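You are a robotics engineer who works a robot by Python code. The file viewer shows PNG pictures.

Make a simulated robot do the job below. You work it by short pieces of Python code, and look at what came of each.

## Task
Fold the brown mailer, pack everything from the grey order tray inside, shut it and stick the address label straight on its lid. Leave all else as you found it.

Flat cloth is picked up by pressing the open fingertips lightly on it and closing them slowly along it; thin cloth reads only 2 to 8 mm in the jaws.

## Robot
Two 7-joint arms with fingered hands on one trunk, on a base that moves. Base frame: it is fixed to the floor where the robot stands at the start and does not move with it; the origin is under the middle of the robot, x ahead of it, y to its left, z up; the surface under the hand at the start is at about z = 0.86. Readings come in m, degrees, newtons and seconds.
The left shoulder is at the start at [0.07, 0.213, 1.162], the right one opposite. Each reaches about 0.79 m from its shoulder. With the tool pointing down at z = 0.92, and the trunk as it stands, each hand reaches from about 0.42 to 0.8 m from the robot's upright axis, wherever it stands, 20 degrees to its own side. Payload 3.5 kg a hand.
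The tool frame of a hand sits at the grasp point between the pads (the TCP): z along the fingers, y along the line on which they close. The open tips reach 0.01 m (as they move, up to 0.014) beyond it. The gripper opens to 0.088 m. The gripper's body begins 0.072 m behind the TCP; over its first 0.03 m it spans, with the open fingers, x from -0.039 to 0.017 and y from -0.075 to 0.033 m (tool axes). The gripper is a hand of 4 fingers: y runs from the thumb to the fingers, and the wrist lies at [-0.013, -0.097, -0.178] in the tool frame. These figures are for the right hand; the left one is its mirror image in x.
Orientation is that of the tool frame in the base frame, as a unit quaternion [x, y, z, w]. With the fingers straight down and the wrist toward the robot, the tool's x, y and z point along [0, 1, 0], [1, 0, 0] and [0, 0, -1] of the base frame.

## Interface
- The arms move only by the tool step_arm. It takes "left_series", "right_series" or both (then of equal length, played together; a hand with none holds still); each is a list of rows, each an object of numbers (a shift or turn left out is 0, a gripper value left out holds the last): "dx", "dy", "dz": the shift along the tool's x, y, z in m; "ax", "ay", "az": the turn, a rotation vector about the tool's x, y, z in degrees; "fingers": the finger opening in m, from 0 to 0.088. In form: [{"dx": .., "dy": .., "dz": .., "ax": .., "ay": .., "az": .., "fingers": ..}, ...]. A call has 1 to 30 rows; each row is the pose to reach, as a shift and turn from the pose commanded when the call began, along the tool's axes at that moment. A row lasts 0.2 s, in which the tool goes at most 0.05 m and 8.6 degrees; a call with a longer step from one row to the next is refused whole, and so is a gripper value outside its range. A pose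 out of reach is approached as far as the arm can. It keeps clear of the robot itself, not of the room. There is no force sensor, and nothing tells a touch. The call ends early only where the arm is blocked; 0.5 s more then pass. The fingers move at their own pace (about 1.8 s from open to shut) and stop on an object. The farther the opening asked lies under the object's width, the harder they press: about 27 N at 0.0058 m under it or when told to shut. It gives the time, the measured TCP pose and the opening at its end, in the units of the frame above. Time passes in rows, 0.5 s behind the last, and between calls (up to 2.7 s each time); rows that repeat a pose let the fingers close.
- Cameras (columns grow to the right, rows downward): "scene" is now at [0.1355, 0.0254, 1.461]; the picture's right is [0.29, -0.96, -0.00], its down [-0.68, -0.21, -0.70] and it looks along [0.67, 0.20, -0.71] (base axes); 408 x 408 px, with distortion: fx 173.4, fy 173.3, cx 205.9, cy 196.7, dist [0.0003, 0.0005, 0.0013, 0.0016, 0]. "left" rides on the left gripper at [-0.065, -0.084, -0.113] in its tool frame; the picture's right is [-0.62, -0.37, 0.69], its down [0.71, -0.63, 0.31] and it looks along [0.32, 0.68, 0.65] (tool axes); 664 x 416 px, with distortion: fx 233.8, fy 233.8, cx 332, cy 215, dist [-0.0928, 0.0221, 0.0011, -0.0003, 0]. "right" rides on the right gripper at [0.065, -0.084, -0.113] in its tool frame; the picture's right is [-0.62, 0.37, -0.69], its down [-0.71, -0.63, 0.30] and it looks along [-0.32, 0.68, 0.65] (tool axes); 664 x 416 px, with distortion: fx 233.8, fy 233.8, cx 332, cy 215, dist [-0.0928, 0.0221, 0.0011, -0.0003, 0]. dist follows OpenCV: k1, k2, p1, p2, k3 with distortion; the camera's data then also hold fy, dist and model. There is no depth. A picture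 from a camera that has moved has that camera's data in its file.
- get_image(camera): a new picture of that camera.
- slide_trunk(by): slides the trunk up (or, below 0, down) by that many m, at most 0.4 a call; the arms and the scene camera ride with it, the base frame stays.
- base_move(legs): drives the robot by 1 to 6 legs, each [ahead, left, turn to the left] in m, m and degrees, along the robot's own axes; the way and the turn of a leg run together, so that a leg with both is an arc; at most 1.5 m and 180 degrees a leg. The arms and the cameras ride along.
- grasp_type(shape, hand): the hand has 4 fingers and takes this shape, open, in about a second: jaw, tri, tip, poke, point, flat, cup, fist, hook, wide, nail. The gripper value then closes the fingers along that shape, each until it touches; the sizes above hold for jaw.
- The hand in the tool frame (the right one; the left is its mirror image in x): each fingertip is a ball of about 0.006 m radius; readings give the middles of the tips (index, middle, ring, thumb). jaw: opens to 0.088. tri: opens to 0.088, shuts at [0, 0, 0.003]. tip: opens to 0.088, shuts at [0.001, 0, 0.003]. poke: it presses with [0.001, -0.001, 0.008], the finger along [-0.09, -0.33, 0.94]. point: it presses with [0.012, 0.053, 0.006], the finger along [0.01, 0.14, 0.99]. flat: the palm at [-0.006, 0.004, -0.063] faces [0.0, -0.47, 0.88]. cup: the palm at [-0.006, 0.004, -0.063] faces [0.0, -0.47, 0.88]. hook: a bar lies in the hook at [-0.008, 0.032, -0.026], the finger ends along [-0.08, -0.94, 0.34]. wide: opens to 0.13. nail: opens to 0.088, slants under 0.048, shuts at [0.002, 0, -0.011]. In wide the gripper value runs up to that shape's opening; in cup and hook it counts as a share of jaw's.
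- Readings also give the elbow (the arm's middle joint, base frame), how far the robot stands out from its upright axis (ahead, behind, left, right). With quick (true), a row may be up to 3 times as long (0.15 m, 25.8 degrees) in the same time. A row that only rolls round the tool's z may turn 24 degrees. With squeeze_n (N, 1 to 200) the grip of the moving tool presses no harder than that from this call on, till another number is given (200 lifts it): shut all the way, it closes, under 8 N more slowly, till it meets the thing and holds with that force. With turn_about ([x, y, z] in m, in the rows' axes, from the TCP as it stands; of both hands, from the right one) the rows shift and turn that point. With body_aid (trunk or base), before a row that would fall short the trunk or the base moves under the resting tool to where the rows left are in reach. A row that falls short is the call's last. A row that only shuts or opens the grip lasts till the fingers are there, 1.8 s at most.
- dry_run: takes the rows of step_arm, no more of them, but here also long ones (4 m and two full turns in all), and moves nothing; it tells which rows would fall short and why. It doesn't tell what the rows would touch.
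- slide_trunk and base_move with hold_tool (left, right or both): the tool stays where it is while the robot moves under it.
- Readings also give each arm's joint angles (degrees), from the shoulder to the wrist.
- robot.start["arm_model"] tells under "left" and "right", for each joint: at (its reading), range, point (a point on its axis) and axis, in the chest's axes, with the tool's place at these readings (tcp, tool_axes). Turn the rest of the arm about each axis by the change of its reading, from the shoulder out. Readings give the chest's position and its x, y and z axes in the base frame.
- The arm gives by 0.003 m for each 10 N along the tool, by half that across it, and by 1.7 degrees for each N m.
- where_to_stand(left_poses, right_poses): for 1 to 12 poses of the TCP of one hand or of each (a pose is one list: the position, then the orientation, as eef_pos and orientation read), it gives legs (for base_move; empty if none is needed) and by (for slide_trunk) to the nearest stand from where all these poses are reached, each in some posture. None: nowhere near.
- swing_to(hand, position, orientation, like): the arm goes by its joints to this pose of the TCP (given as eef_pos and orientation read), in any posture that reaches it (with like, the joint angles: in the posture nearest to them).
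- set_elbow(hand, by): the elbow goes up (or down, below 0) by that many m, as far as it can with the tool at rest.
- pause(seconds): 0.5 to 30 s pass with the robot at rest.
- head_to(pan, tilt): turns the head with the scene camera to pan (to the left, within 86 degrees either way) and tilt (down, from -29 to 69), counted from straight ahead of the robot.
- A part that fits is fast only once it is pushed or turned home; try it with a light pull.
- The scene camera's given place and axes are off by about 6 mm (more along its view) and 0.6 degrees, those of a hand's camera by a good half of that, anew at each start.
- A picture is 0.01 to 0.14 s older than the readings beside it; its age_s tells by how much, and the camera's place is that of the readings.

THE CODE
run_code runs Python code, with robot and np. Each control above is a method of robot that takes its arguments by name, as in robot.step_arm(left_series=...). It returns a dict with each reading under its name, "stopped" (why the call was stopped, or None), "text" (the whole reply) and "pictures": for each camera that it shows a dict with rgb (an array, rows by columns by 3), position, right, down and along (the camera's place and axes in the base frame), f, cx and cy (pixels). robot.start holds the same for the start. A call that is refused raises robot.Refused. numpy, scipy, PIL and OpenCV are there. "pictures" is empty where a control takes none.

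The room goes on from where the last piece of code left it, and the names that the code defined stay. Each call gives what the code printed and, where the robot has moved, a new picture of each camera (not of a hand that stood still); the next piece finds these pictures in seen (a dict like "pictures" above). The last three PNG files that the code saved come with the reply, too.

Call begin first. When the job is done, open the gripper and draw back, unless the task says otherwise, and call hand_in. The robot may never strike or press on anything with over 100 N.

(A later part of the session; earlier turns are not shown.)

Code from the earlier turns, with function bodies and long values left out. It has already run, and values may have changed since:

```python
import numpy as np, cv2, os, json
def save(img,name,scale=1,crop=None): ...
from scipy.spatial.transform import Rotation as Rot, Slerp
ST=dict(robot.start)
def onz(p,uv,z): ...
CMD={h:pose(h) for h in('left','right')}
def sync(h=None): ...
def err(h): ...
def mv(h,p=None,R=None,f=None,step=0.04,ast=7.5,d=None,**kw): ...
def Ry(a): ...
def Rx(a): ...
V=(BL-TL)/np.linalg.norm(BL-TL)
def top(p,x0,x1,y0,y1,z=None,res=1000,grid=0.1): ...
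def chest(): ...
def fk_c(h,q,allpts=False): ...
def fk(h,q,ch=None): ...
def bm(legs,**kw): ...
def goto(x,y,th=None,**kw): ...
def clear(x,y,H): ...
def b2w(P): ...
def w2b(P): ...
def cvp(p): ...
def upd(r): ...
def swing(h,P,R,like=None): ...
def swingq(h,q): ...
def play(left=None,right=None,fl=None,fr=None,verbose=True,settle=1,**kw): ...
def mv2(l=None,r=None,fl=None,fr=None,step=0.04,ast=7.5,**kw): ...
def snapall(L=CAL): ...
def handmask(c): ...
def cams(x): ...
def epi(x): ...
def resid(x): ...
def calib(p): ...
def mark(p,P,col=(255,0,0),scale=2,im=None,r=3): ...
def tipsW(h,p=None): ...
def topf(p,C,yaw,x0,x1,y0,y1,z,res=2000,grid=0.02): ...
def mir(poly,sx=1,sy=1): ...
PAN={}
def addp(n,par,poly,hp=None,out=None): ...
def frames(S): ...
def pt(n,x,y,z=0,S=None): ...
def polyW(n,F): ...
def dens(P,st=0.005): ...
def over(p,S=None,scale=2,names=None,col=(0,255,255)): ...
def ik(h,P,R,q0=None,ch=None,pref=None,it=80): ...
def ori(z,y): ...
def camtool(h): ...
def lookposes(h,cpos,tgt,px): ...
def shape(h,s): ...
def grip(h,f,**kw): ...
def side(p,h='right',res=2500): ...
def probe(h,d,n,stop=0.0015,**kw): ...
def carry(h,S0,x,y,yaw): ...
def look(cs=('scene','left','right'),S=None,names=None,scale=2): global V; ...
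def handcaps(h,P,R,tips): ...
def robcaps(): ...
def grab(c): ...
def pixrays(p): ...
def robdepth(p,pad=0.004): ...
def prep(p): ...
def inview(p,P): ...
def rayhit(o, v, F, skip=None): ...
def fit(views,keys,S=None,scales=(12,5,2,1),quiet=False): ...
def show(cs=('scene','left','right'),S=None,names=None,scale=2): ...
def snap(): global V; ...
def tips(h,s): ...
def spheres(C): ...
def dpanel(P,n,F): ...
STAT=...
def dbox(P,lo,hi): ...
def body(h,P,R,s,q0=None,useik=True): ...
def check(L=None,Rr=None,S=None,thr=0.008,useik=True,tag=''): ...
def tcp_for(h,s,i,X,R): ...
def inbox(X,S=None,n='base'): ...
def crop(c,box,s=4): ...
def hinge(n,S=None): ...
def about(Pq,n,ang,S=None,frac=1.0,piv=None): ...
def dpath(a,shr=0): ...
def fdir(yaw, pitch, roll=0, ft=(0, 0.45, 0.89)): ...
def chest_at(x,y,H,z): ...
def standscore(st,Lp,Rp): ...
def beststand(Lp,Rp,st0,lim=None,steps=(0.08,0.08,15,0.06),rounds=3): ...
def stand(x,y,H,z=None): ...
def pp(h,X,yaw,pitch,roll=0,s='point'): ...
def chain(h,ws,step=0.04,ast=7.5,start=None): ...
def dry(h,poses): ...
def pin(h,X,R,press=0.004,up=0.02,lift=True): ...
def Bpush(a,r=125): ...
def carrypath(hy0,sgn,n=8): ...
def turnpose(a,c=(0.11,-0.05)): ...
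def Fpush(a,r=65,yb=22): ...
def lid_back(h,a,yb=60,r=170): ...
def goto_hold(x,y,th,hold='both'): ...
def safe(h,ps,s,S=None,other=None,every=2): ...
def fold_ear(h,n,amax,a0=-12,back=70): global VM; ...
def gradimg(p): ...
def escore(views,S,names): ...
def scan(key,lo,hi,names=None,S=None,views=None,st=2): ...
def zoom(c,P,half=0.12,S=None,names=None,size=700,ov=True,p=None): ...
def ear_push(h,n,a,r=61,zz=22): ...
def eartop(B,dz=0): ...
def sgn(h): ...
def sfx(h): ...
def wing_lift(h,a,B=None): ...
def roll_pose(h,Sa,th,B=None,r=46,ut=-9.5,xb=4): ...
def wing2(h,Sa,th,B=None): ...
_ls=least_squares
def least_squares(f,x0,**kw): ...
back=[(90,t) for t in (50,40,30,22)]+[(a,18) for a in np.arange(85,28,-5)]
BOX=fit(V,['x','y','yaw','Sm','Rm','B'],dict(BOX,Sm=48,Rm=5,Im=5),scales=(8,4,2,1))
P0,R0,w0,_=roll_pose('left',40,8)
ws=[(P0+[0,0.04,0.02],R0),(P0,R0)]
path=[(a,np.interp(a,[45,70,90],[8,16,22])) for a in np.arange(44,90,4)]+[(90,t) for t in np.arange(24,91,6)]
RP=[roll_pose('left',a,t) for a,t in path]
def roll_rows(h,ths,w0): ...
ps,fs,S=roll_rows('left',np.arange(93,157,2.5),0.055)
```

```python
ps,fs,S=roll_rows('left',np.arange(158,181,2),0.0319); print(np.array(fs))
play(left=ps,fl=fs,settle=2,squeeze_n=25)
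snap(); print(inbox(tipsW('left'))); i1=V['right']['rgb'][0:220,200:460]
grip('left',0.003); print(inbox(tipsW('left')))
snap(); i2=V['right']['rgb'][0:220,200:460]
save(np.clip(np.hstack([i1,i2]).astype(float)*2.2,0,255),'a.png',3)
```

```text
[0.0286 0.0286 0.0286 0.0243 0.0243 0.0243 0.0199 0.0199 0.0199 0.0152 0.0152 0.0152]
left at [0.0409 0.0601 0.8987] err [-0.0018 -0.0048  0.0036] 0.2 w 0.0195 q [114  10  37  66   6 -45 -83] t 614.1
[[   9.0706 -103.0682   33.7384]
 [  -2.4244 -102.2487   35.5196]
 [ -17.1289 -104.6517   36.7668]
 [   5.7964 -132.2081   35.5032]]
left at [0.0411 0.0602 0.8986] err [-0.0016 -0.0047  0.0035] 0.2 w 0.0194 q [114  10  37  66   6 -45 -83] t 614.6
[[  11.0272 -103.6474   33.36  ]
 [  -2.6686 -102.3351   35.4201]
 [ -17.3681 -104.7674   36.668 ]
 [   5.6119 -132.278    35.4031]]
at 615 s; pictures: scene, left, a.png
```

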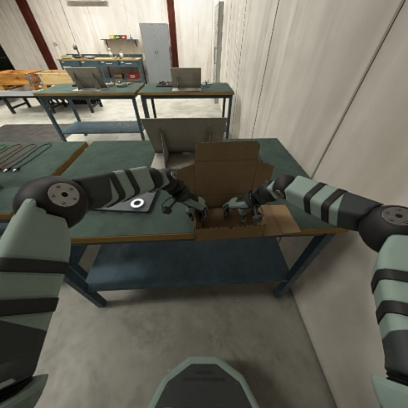

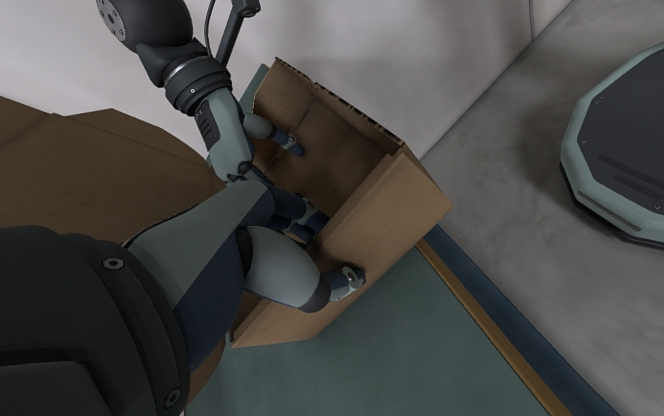

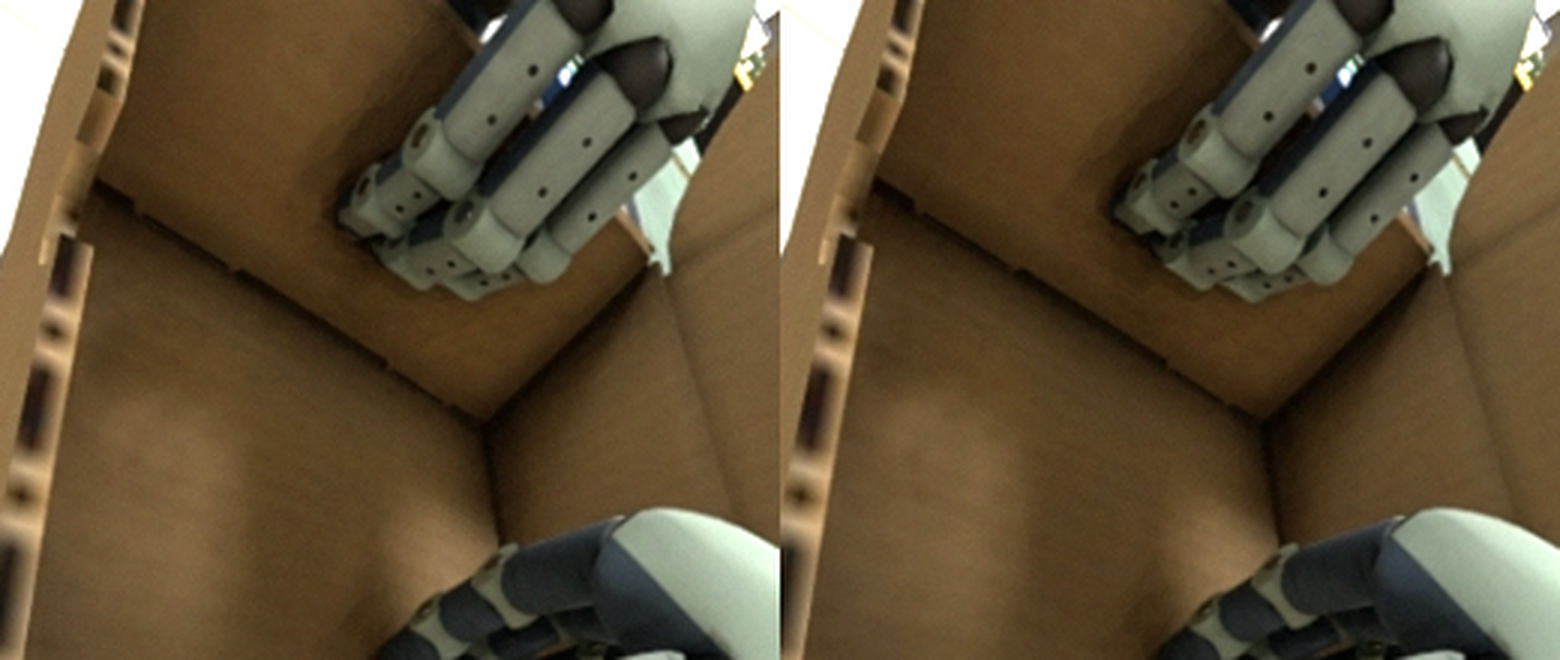

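```python
p=V['right']
print(inbox(onz(p,[(246,70.7),(278,89.5),(329.3,122.3),(350,135)],0.8625)))
print(inbox(onz(p,[(232,60),(305,103.5),(362.7,139)],0.8655)))
print(err('right'),inbox(tipsW('right')))
S=dict(BOX,Sm=90,Rm=90,Im=75)
S=fit(V,['x','y','z','yaw','rx','Sm'],S,scales=(3,1))
save(np.hstack([zoom('left',pt('base',65,-120,60),0.04,S,ov=False),zoom('left',pt('base',65,-120,60),0.04,S)]),'a.png')
save(np.clip(np.hstack([zoom('right',pt('base',-40,-110,30),0.07,S,ov=False),zoom('right',pt('base',-40,-110,30),0.07,S)])*1.8,0,255),'b.png')
```

```text
[[  51.9892  -99.1409    1.    ]
 [  24.2087 -100.2727    1.    ]
 [ -33.3065 -100.0744    1.    ]
 [ -63.3011 -101.2082    1.    ]]
[[  63.8107  -97.1041    4.    ]
 [  -1.3034  -99.8311    4.    ]
 [ -81.1453 -103.7171    4.    ]]
(array([-0.0006, -0.0007,  0.005 ]), np.float64(1.1526142634688126)) [[-22.5749   4.4573   7.368 ]
 [-36.4753   8.8553   7.4992]
 [-48.8066  15.825   10.2235]
 [ 12.356   61.0708   8.214 ]]
fit {'x': 0.0522, 'y': -0.0551, 'z': 0.8621, 'yaw': 182.1, 'rx': -0.1, 'Sm': 89.9} med 0.63 n 695
at 615 s; pictures: a.png, b.png
```

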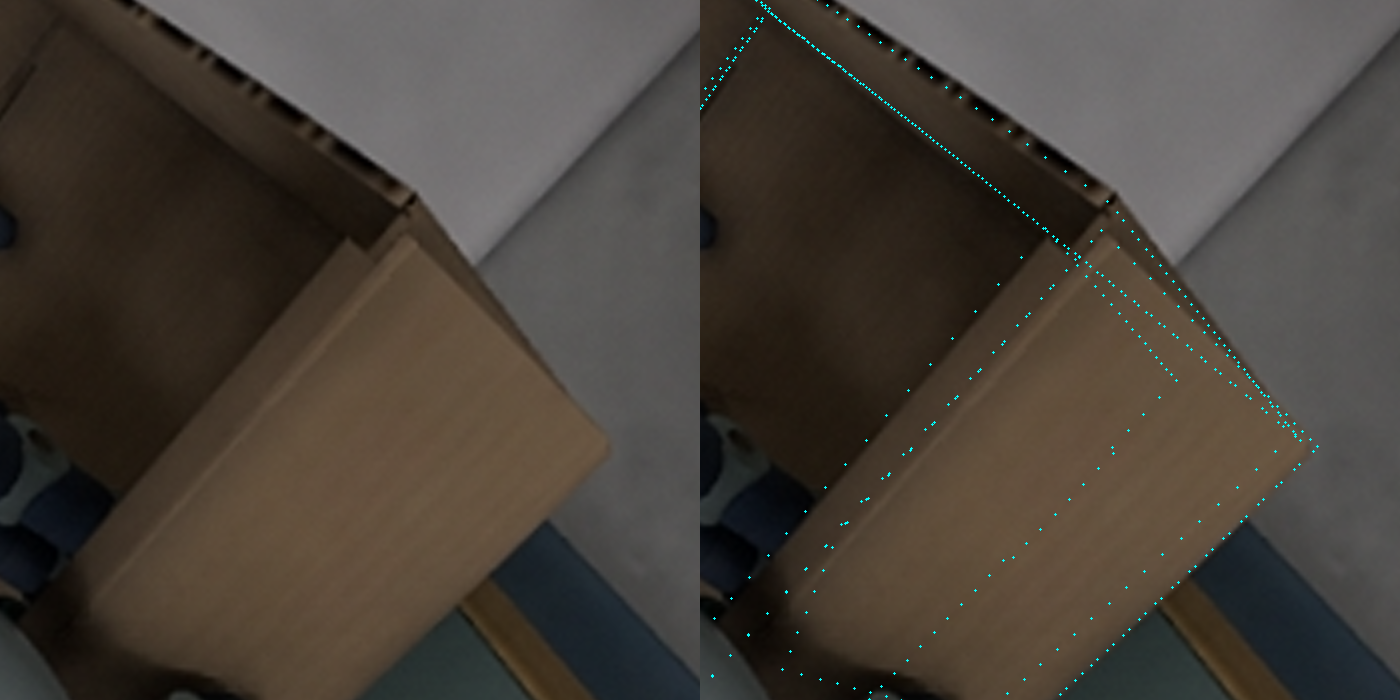

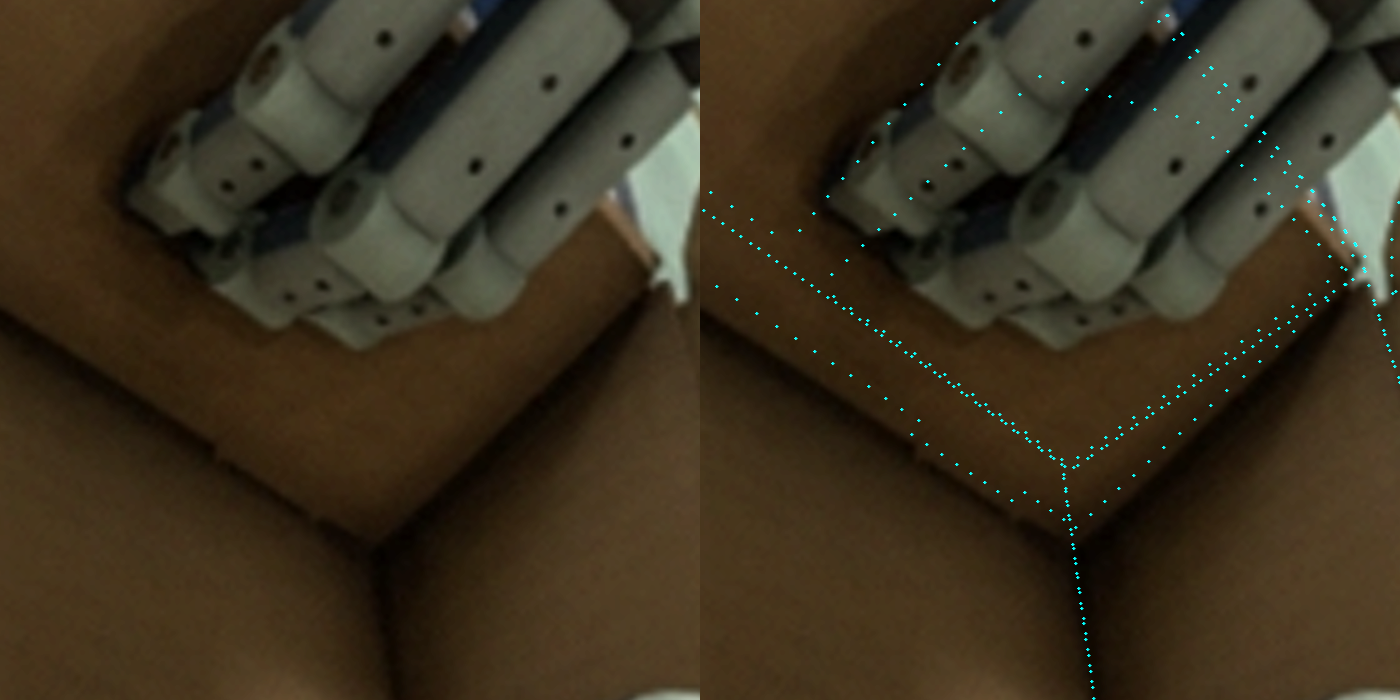

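```python
import inspect
print(BOX)
V=snap()
show(['scene','left','right'],BOX)
```

```text
{'x': 0.0509318957268105, 'y': -0.05770454615677356, 'yaw': 182.01026560530028, 'z': 0.8615, 'rx': 0, 'ry': 0, 'F': 87, 'B': 89.02735322606527, 'eFp': 92, 'eBp': 90, 'Sp': 0.0, 'Rp': 0.0, 'Ip': 0.0, 'eFm': 91, 'eBm': 92, 'Sm': 47.51196974991472, 'Rm': 2.936150178093788, 'Im': 5, 'L': -3.01377322200404, 'Dp': 0, 'Dm': 1, 'T': 0}
at 615 s; pictures: a.png, b.png, c.png
```

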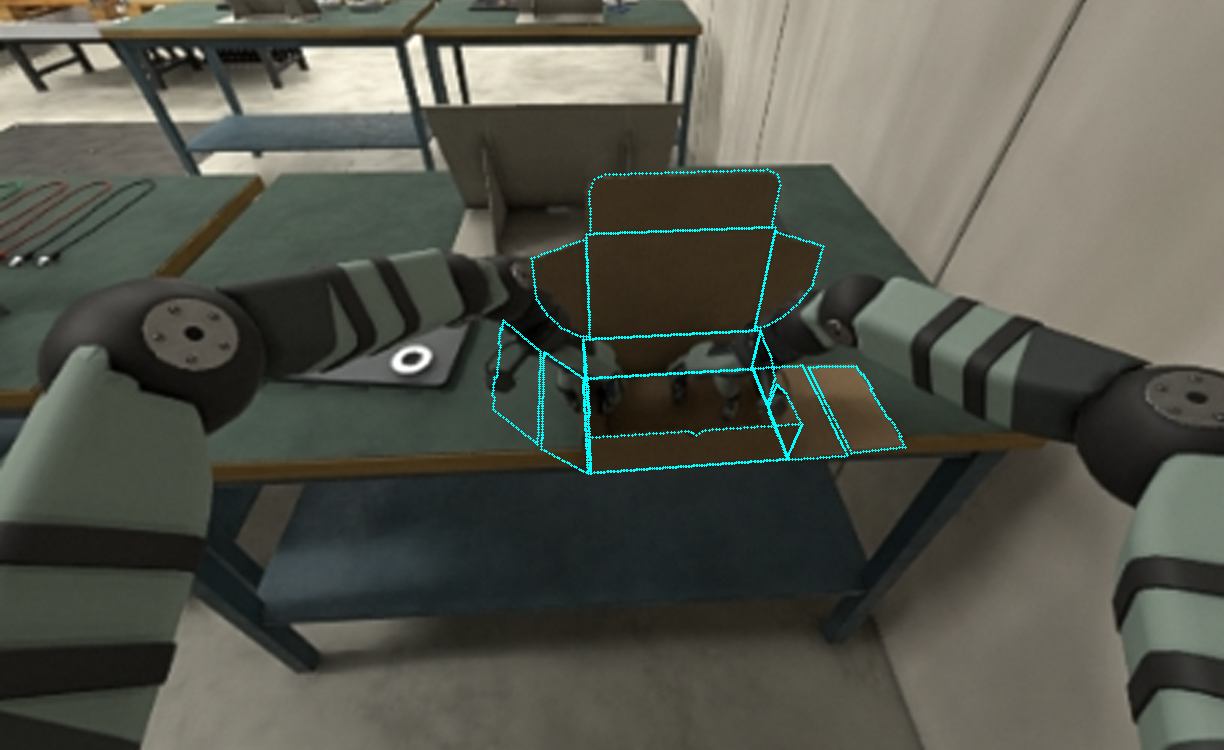

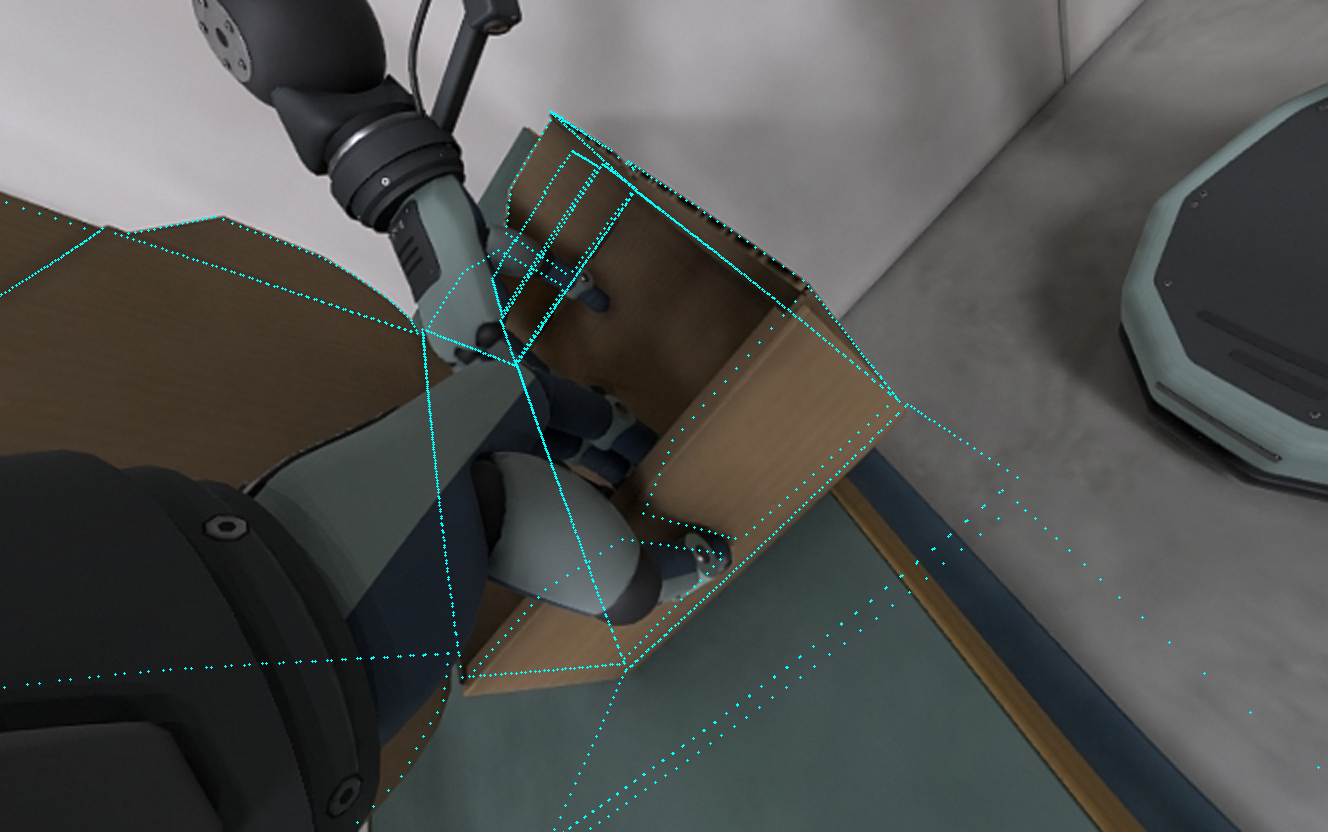

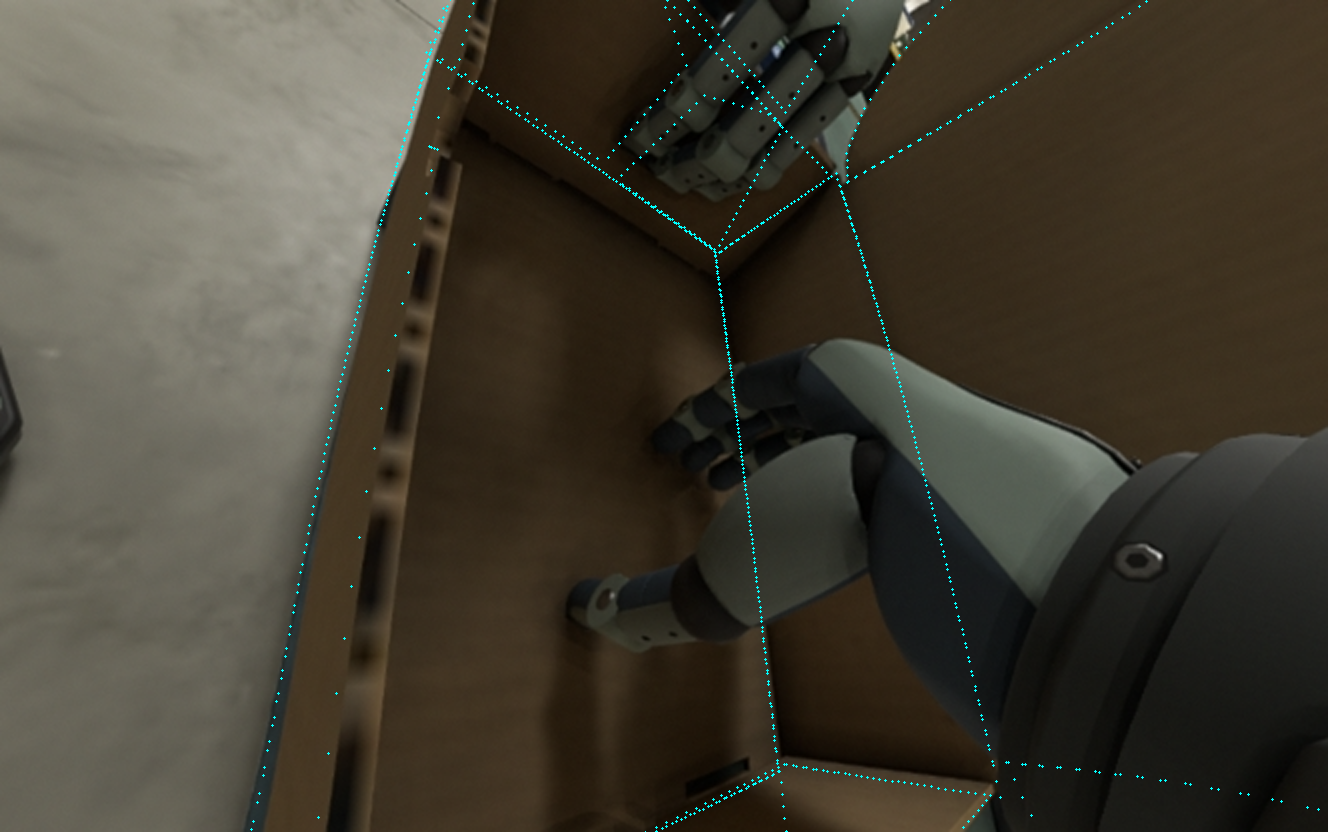

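```python
from PIL import Image
im=V['right']['rgb'][30:160,215:385].astype(float)
im=np.clip((im/255.)**0.6*255*1.4,0,255).astype(np.uint8)
Image.fromarray(im).resize((170*7,130*7),Image.BICUBIC).save('a.png')
print([np.round(inbox(t,BOX),1) for t in tipsW('left')])
print([np.round(inbox(t,BOX),1) for t in tipsW('right')])
print({k:(v['par'],v.get('hp')) for k,v in PAN.items()})
```

```text
[array([  11. , -103.6,   33.4]), array([  -2.7, -102.3,   35.4]), array([ -17.4, -104.8,   36.7]), array([   5.6, -132.3,   35.4])]
[array([-22.6,   4.5,   7.4]), array([-36.5,   8.9,   7.5]), array([-48.8,  15.8,  10.2]), array([12.4, 61.1,  8.2])]
{'base': (None, None), 'F': ('base', array([0.0795, 0.    , 0.    ])), 'B': ('base', array([-0.0795,  0.    ,  0.    ])), 'eFp': ('F', array([0.    , 0.1225, 0.    ])), 'eBp': ('B', array([0.    , 0.1225, 0.    ])), 'Sp': ('base', array([0.    , 0.1255, 0.    ])), 'Rp': ('Sp', array([0.    , 0.2015, 0.    ])), 'Ip': ('Rp', array([0.   , 0.208, 0.   ])), 'eFm': ('F', array([ 0.    , -0.1225,  0.    ])), 'eBm': ('B', array([ 0.    , -0.1225,  0.    ])), 'Sm': ('base', array([ 0.    , -0.1255,  0.    ])), 'Rm': ('Sm', array([ 0.    , -0.2015,  0.    ])), 'Im': ('Rm', array([ 0.   , -0.208,  0.   ])), 'L': ('B', array([-0.1545,  0.    ,  0.    ])), 'Dp': ('L', array([0.    , 0.1135, 0.    ])), 'Dm': ('L', array([ 0.    , -0.1135,  0.    ])), 'T': ('L', array([-0.31,  0.  ,  0.  ]))}
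at 615 s; pictures: a.png
```

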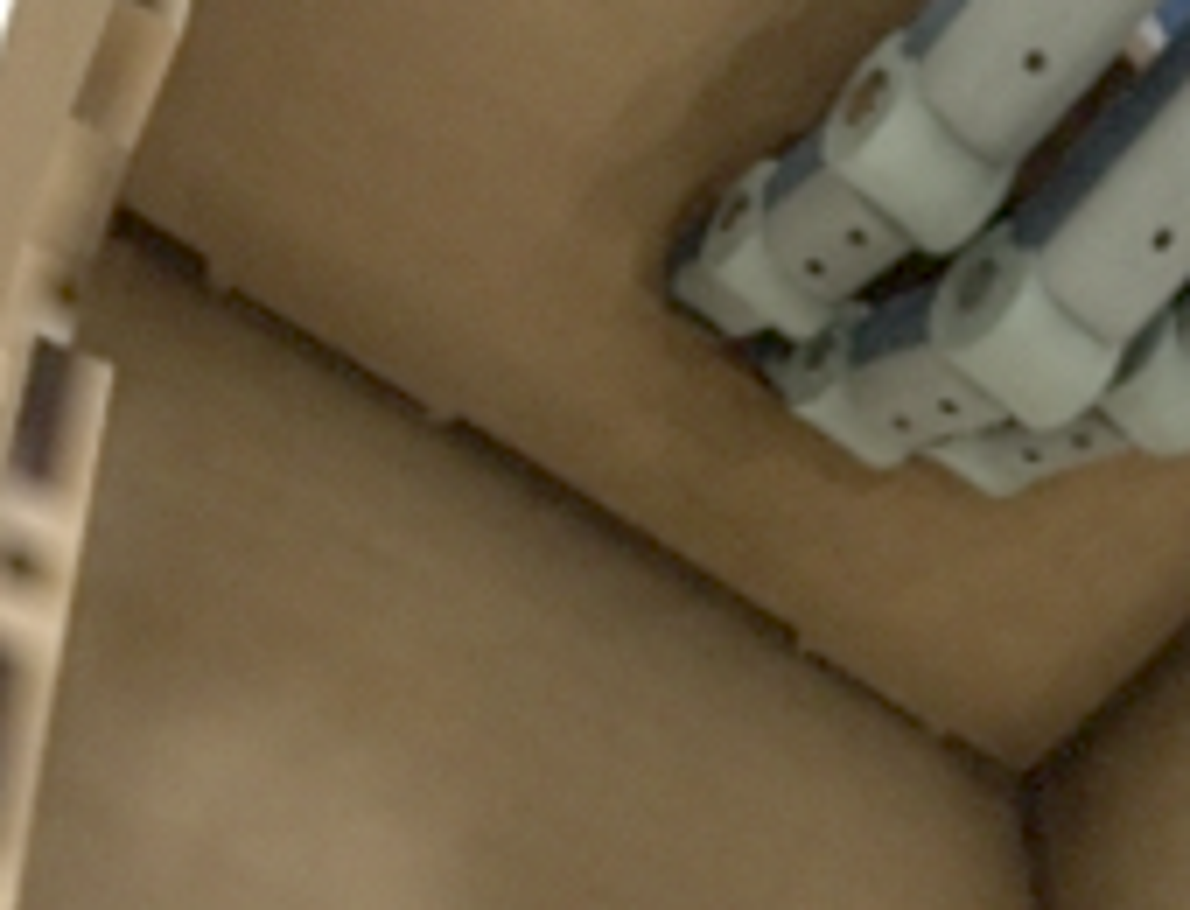

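```python
def rot_about(h,X,axis,deg):
    P,R=CMD[h]; Q=Rot.from_rotvec(np.array(axis)/np.linalg.norm(axis)*np.radians(deg))
    return np.array(X)+Q.apply(P-np.array(X)),Q*R
mv('right',d=[0,0,-0.001],verbose=False)
Xt=tipsW('left')[3].copy(); axl=-CMD['left'][1].apply([1,0,0])
# check the sign: fingers must go up
P,R=rot_about('left',Xt,axl,5); print((P+R.apply([0,0.016,0]))[2]-(CMD['left'][0]+CMD['left'][1].apply([0,0.016,0]))[2])
if (P+R.apply([0,0.016,0]))[2]<(CMD['left'][0]+CMD['left'][1].apply([0,0.016,0]))[2]: axl=-axl
for i in range(4):
    P,R=rot_about('left',Xt,axl,4)
    r=play(left=[(P,R)],fl=0.0,settle=1,squeeze_n=45,verbose=False)
    print(i,ST['left_gripper_width'],err('left'),[np.round(inbox(t,BOX),1) for t in tipsW('left')[[0,1,3]]])
V=snap()
def foot(c='right',box=(215,30,385,160),name='a.png',s=6):
    im=V[c]['rgb'][box[1]:box[3],box[0]:box[2]].astype(float)
    im=np.clip((im/255.)**0.6*255*1.4,0,255).astype(np.uint8)
    Image.fromarray(im).resize(((box[2]-box[0])*s,(box[3]-box[1])*s),Image.BICUBIC).save(name)
foot()
```

```text
0.002233855565681897
0 0.0181 (array([-0.0017, -0.0026,  0.003 ]), np.float64(0.11418591344884979)) [array([   6.2, -106.5,   34. ]), array([  -3.3, -105.9,   34.8]), array([   5. , -133.7,   35.1])]
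1 0.0175 (array([-0.0024, -0.0005,  0.0012]), np.float64(0.4039569373986439)) [array([   7.5, -109.2,   34.3]), array([  -2.3, -107.9,   35.4]), array([   5.6, -132.9,   35. ])]
2 0.0161 (array([-0.0008,  0.001 ,  0.0005]), np.float64(0.2690697928538945)) [array([   8. , -112.4,   36.1]), array([  -4.5, -112.3,   36.5]), array([   4.5, -131.9,   35.2])]
3 0.012 (array([-0.0007,  0.0014, -0.0004]), np.float64(0.358590143713997)) [array([   9.5, -116.1,   34.9]), array([  -4.3, -114.2,   37.6]), array([   4.7, -131.9,   33.9])]
at 618 s; pictures: scene, left, a.png
```

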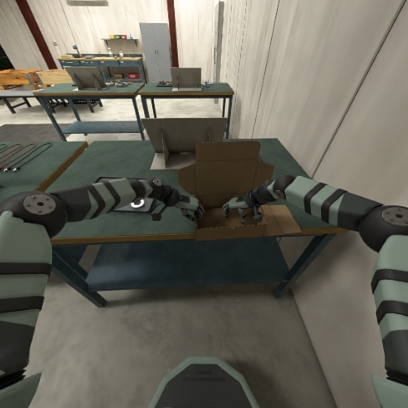

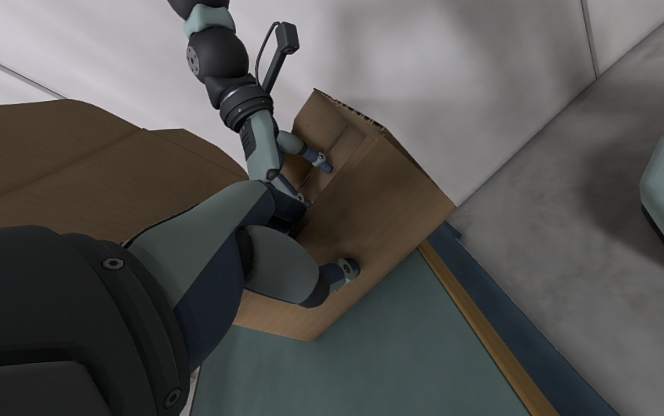

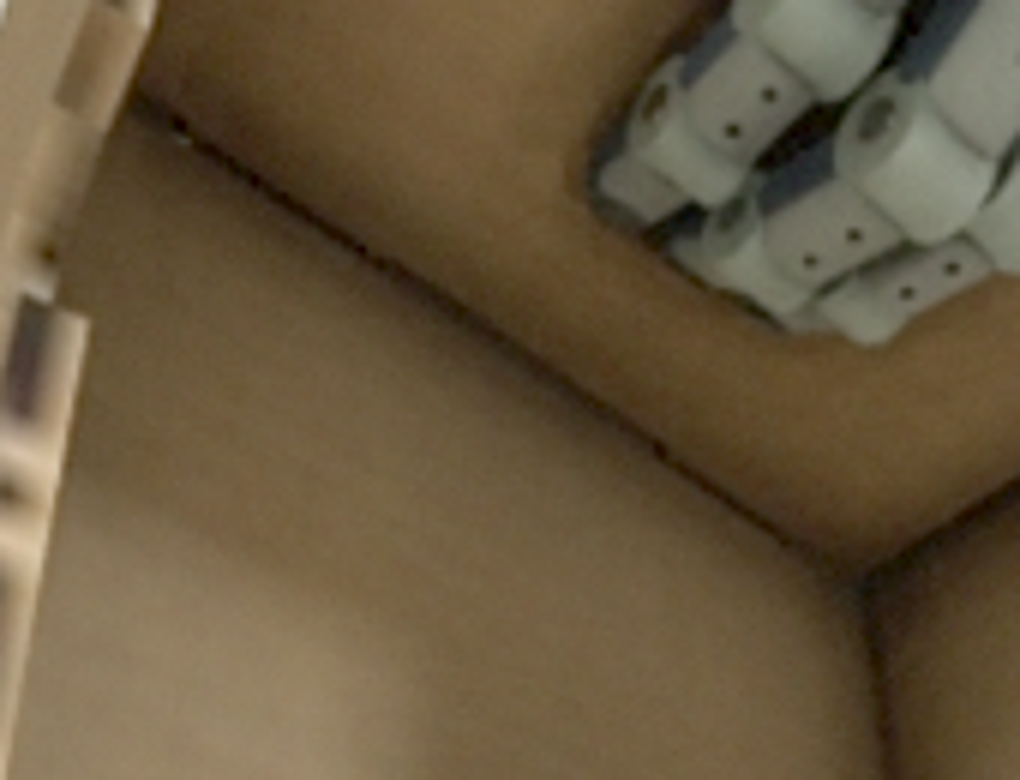

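```python
grip('left',0.0,settle=3)
print(ST['left_fingertips'],[np.round(inbox(t,BOX),1) for t in tipsW('left')])
V=snap(); foot(name='a.png')
P,R=rot_about('left',Xt,axl,3)
r=play(left=[(P,R)],fl=0.0,settle=2)
print(ST['left_fingertips'],[np.round(inbox(t,BOX),1) for t in tipsW('left')])
V=snap(); foot(name='b.png')
BOX.update(Sm=90,Rm=90,Im=90)
save(over(V['right'],BOX,2,['Im','base']),'c.png')
```

```text
left at [0.0422 0.066  0.8975] err [-0.0004  0.0012 -0.0003] 0.4 w 0.0119 q [108  20  43  70  -4 -43 -86] t 619.2
[[-0.0049, 0.0076, 0.0027], [0.0077, 0.0086, 0.0013], [0.0228, 0.0087, -0.0005], [-0.0014, -0.008, 0.0003]] [array([   9.2, -115.9,   35. ]), array([  -3.4, -115.3,   36.6]), array([ -18.5, -115.7,   38.4]), array([   5.8, -131.7,   34. ])]
left at [0.0422 0.0662 0.8975] err [-0.0004  0.0014 -0.0008] 0.5 w 0.0114 q [106  22  44  70  -6 -43 -86] t 620.0
[[-0.0053, 0.0083, 0.0016], [0.0085, 0.0092, 0.0016], [0.0228, 0.0087, -0.0005], [-0.0014, -0.008, 0.0003]] [array([   9.6, -115.7,   36.7]), array([  -4.2, -114.9,   36.9]), array([ -18.5, -116. ,   38.9]), array([   5.8, -131.8,   33.6])]
at 620 s; pictures: scene, a.png, b.png, c.png
```

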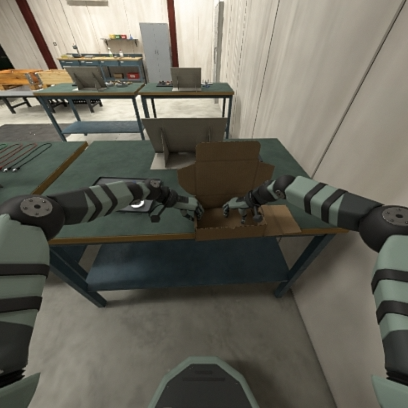

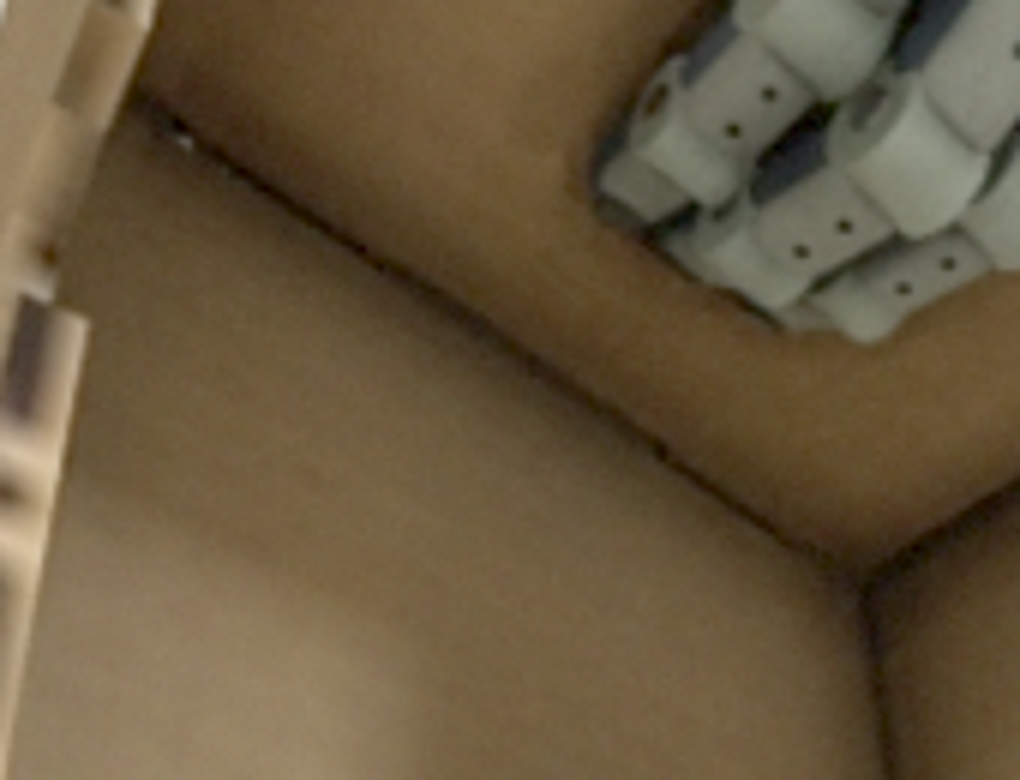

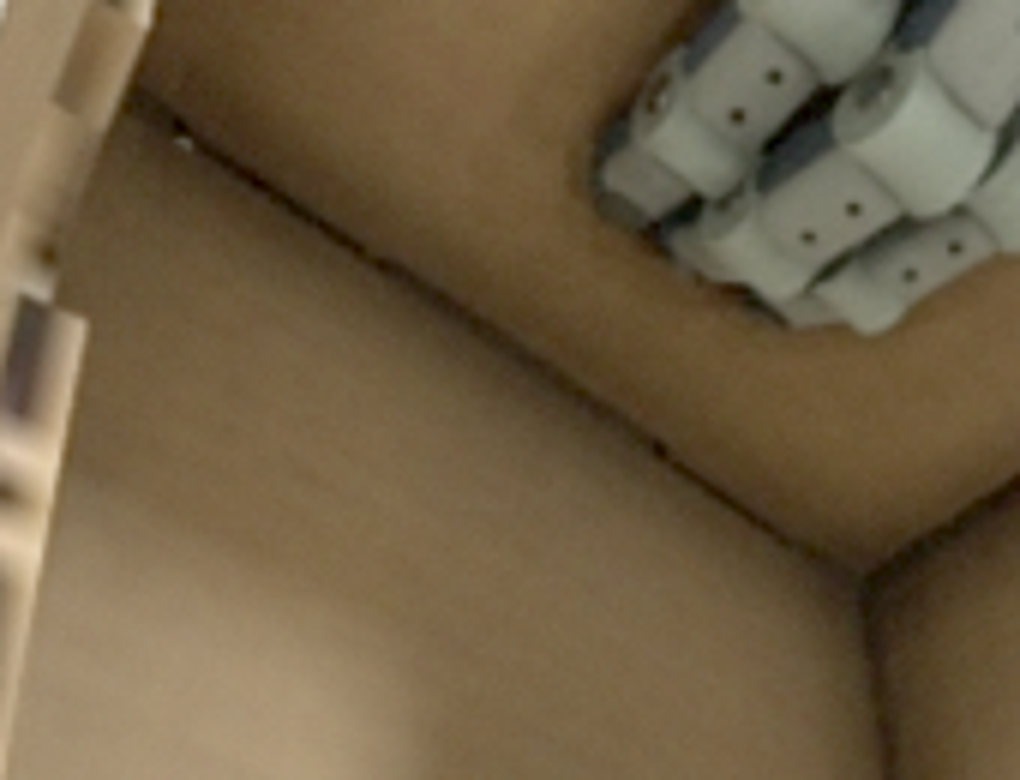

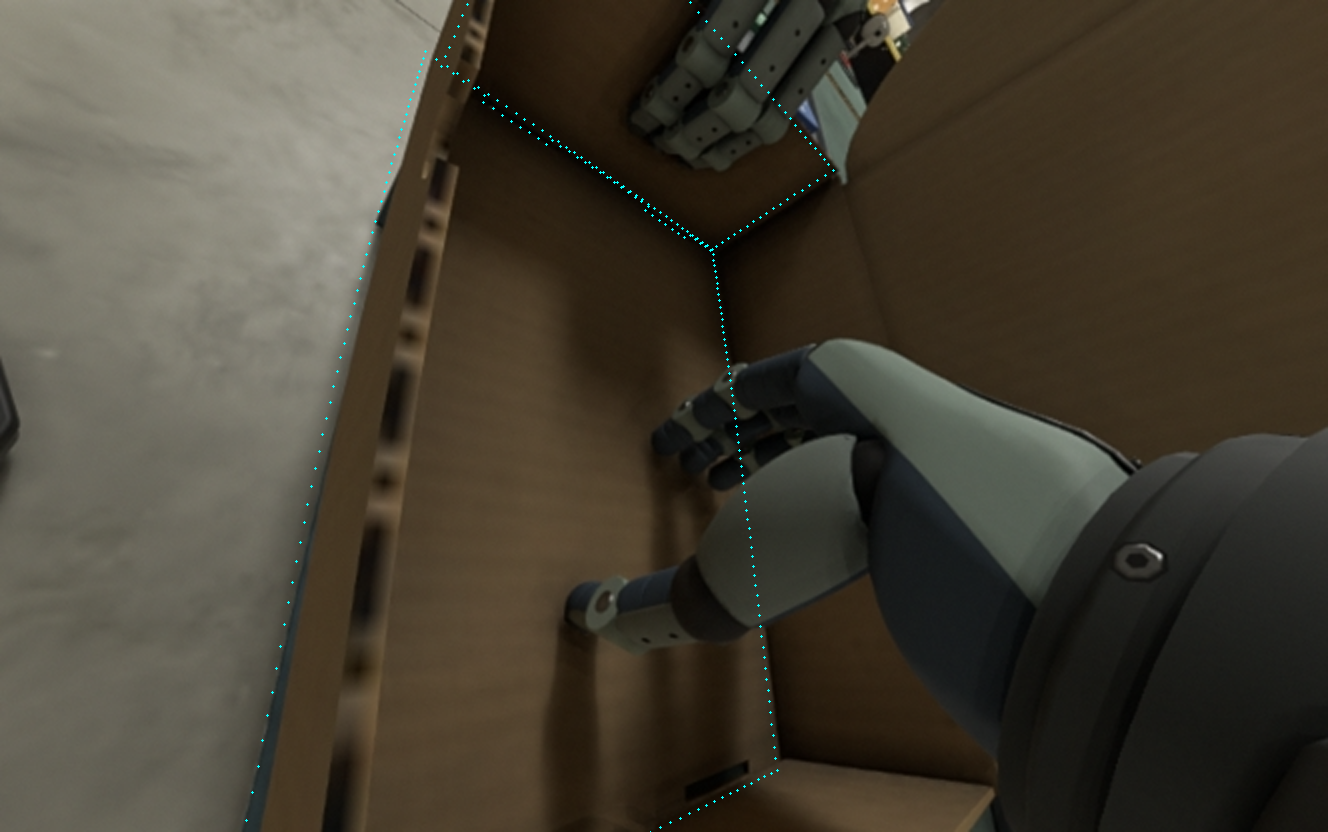

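```python
for i in range(3):
    P,R=rot_about('left',Xt,axl,-4)
    r=play(left=[(P,R)],fl=0.0,settle=1,verbose=False)
    print(ST['left_gripper_width'],err('left'))
V=snap(); foot(name='a.png')
grip('left',0.022,settle=2)
grip('left',0.04,settle=2)
V=snap(); foot(name='b.png')
save(over(V['left'],BOX,2,['Im','Sm','base','F']),'c.png')
```

```text
0.0111 (array([-0.0001,  0.0015,  0.0001]), np.float64(0.46232521561439355))
0.0108 (array([-0.0001,  0.0011,  0.0007]), np.float64(0.22849929585902146))
0.0106 (array([-0.0004,  0.0011,  0.0013]), np.float64(0.35796215043783325))
left at [0.0408 0.0646 0.8958] err [-0.0019 -0.0002 -0.0005] 0.4 w 0.0237 q [112  14  39  69   1 -43 -84] t 624.2
left at [0.0407 0.0645 0.8957] err [-0.0019 -0.0003 -0.0006] 0.4 w 0.0399 q [112  14  39  69   1 -43 -84] t 625.4
at 625 s; pictures: scene, left, a.png, b.png, c.png
```

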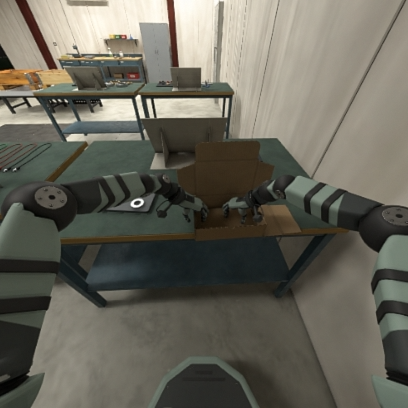

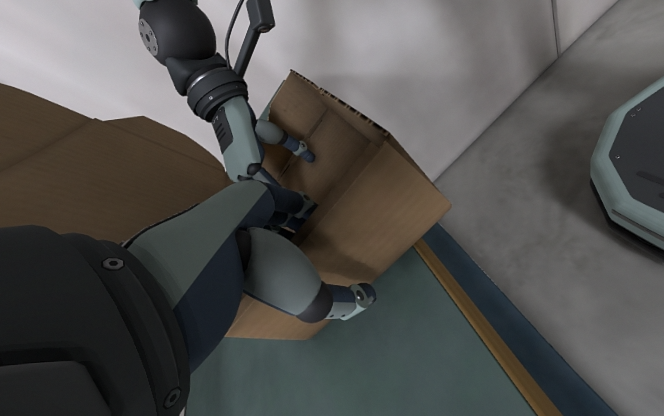

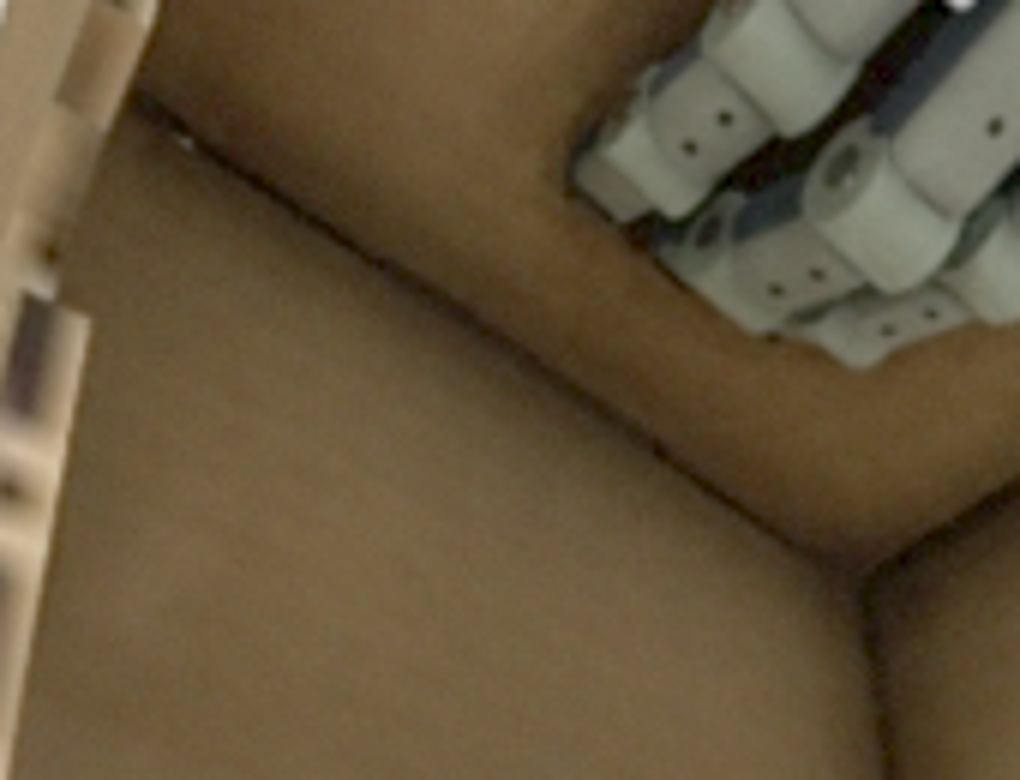

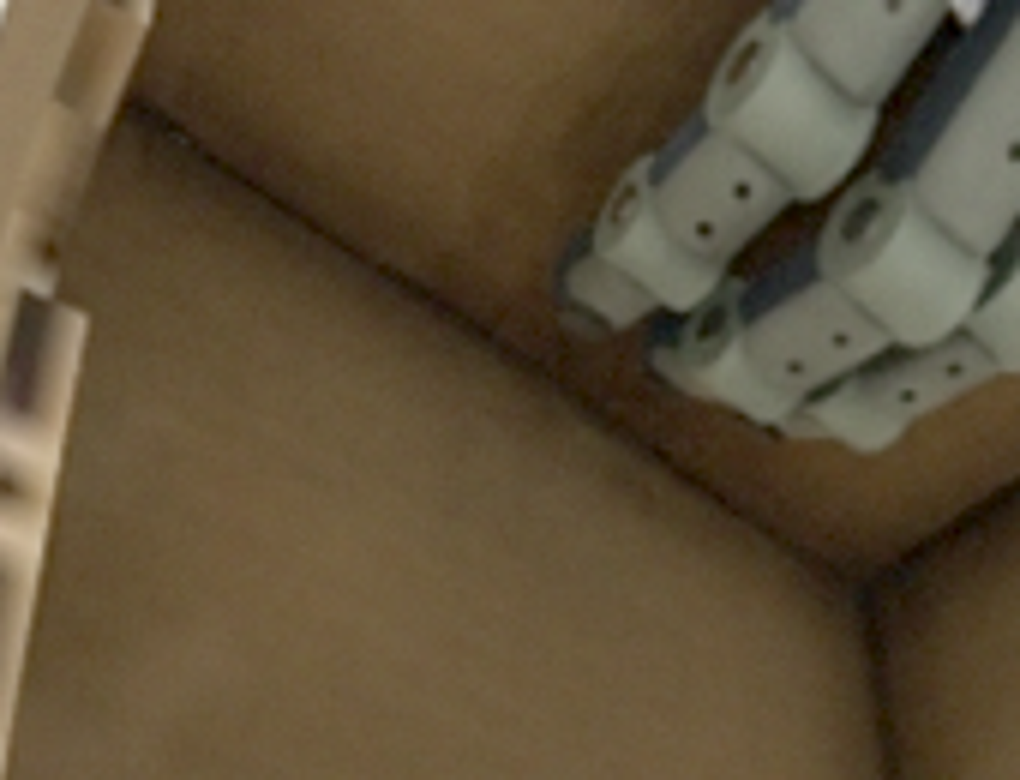

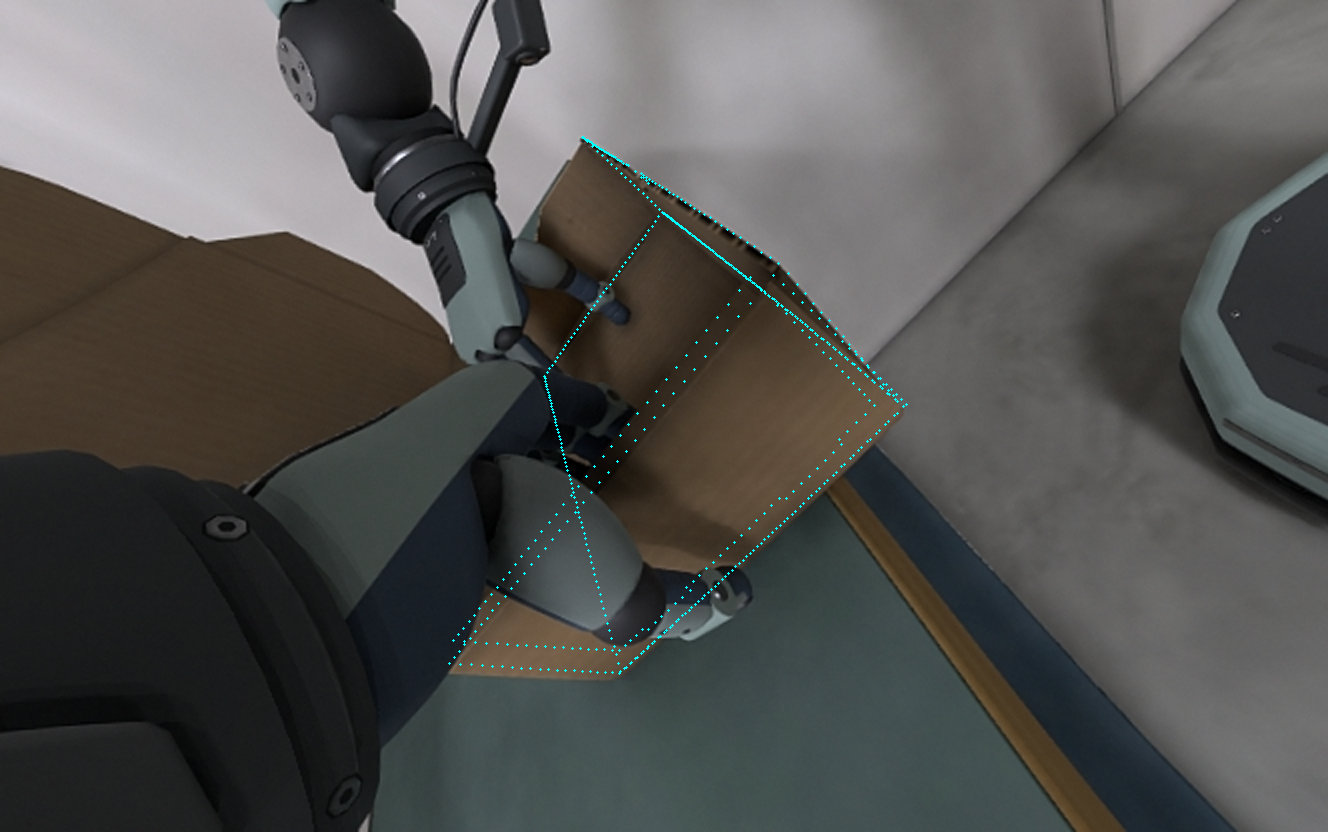

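```python
mv('left',d=[0,0,0.075],squeeze_n=200)
print(STAT)
```

```text
left at [0.0414 0.0622 0.9701] err [-0.0012 -0.0026 -0.0012] 0.4 w 0.0399 q [120  15  40  69   2 -49 -79] t 626.5
{'table': ([0.005, -0.55, 0.82], [0.86, 0.82, 0.859]), 'wall': ([-2, -1, 0], [2, -0.575, 3]), 'card': ([0.45, -0.1, 0.8], [0.66, 0.335, 1.13]), 'disp': ([0.4, -0.3, 0.8], [0.54, -0.165, 0.94]), 'tray': ([0.115, 0.245, 0.8], [0.39, 0.61, 0.876])}
at 626 s; pictures: scene, left
```

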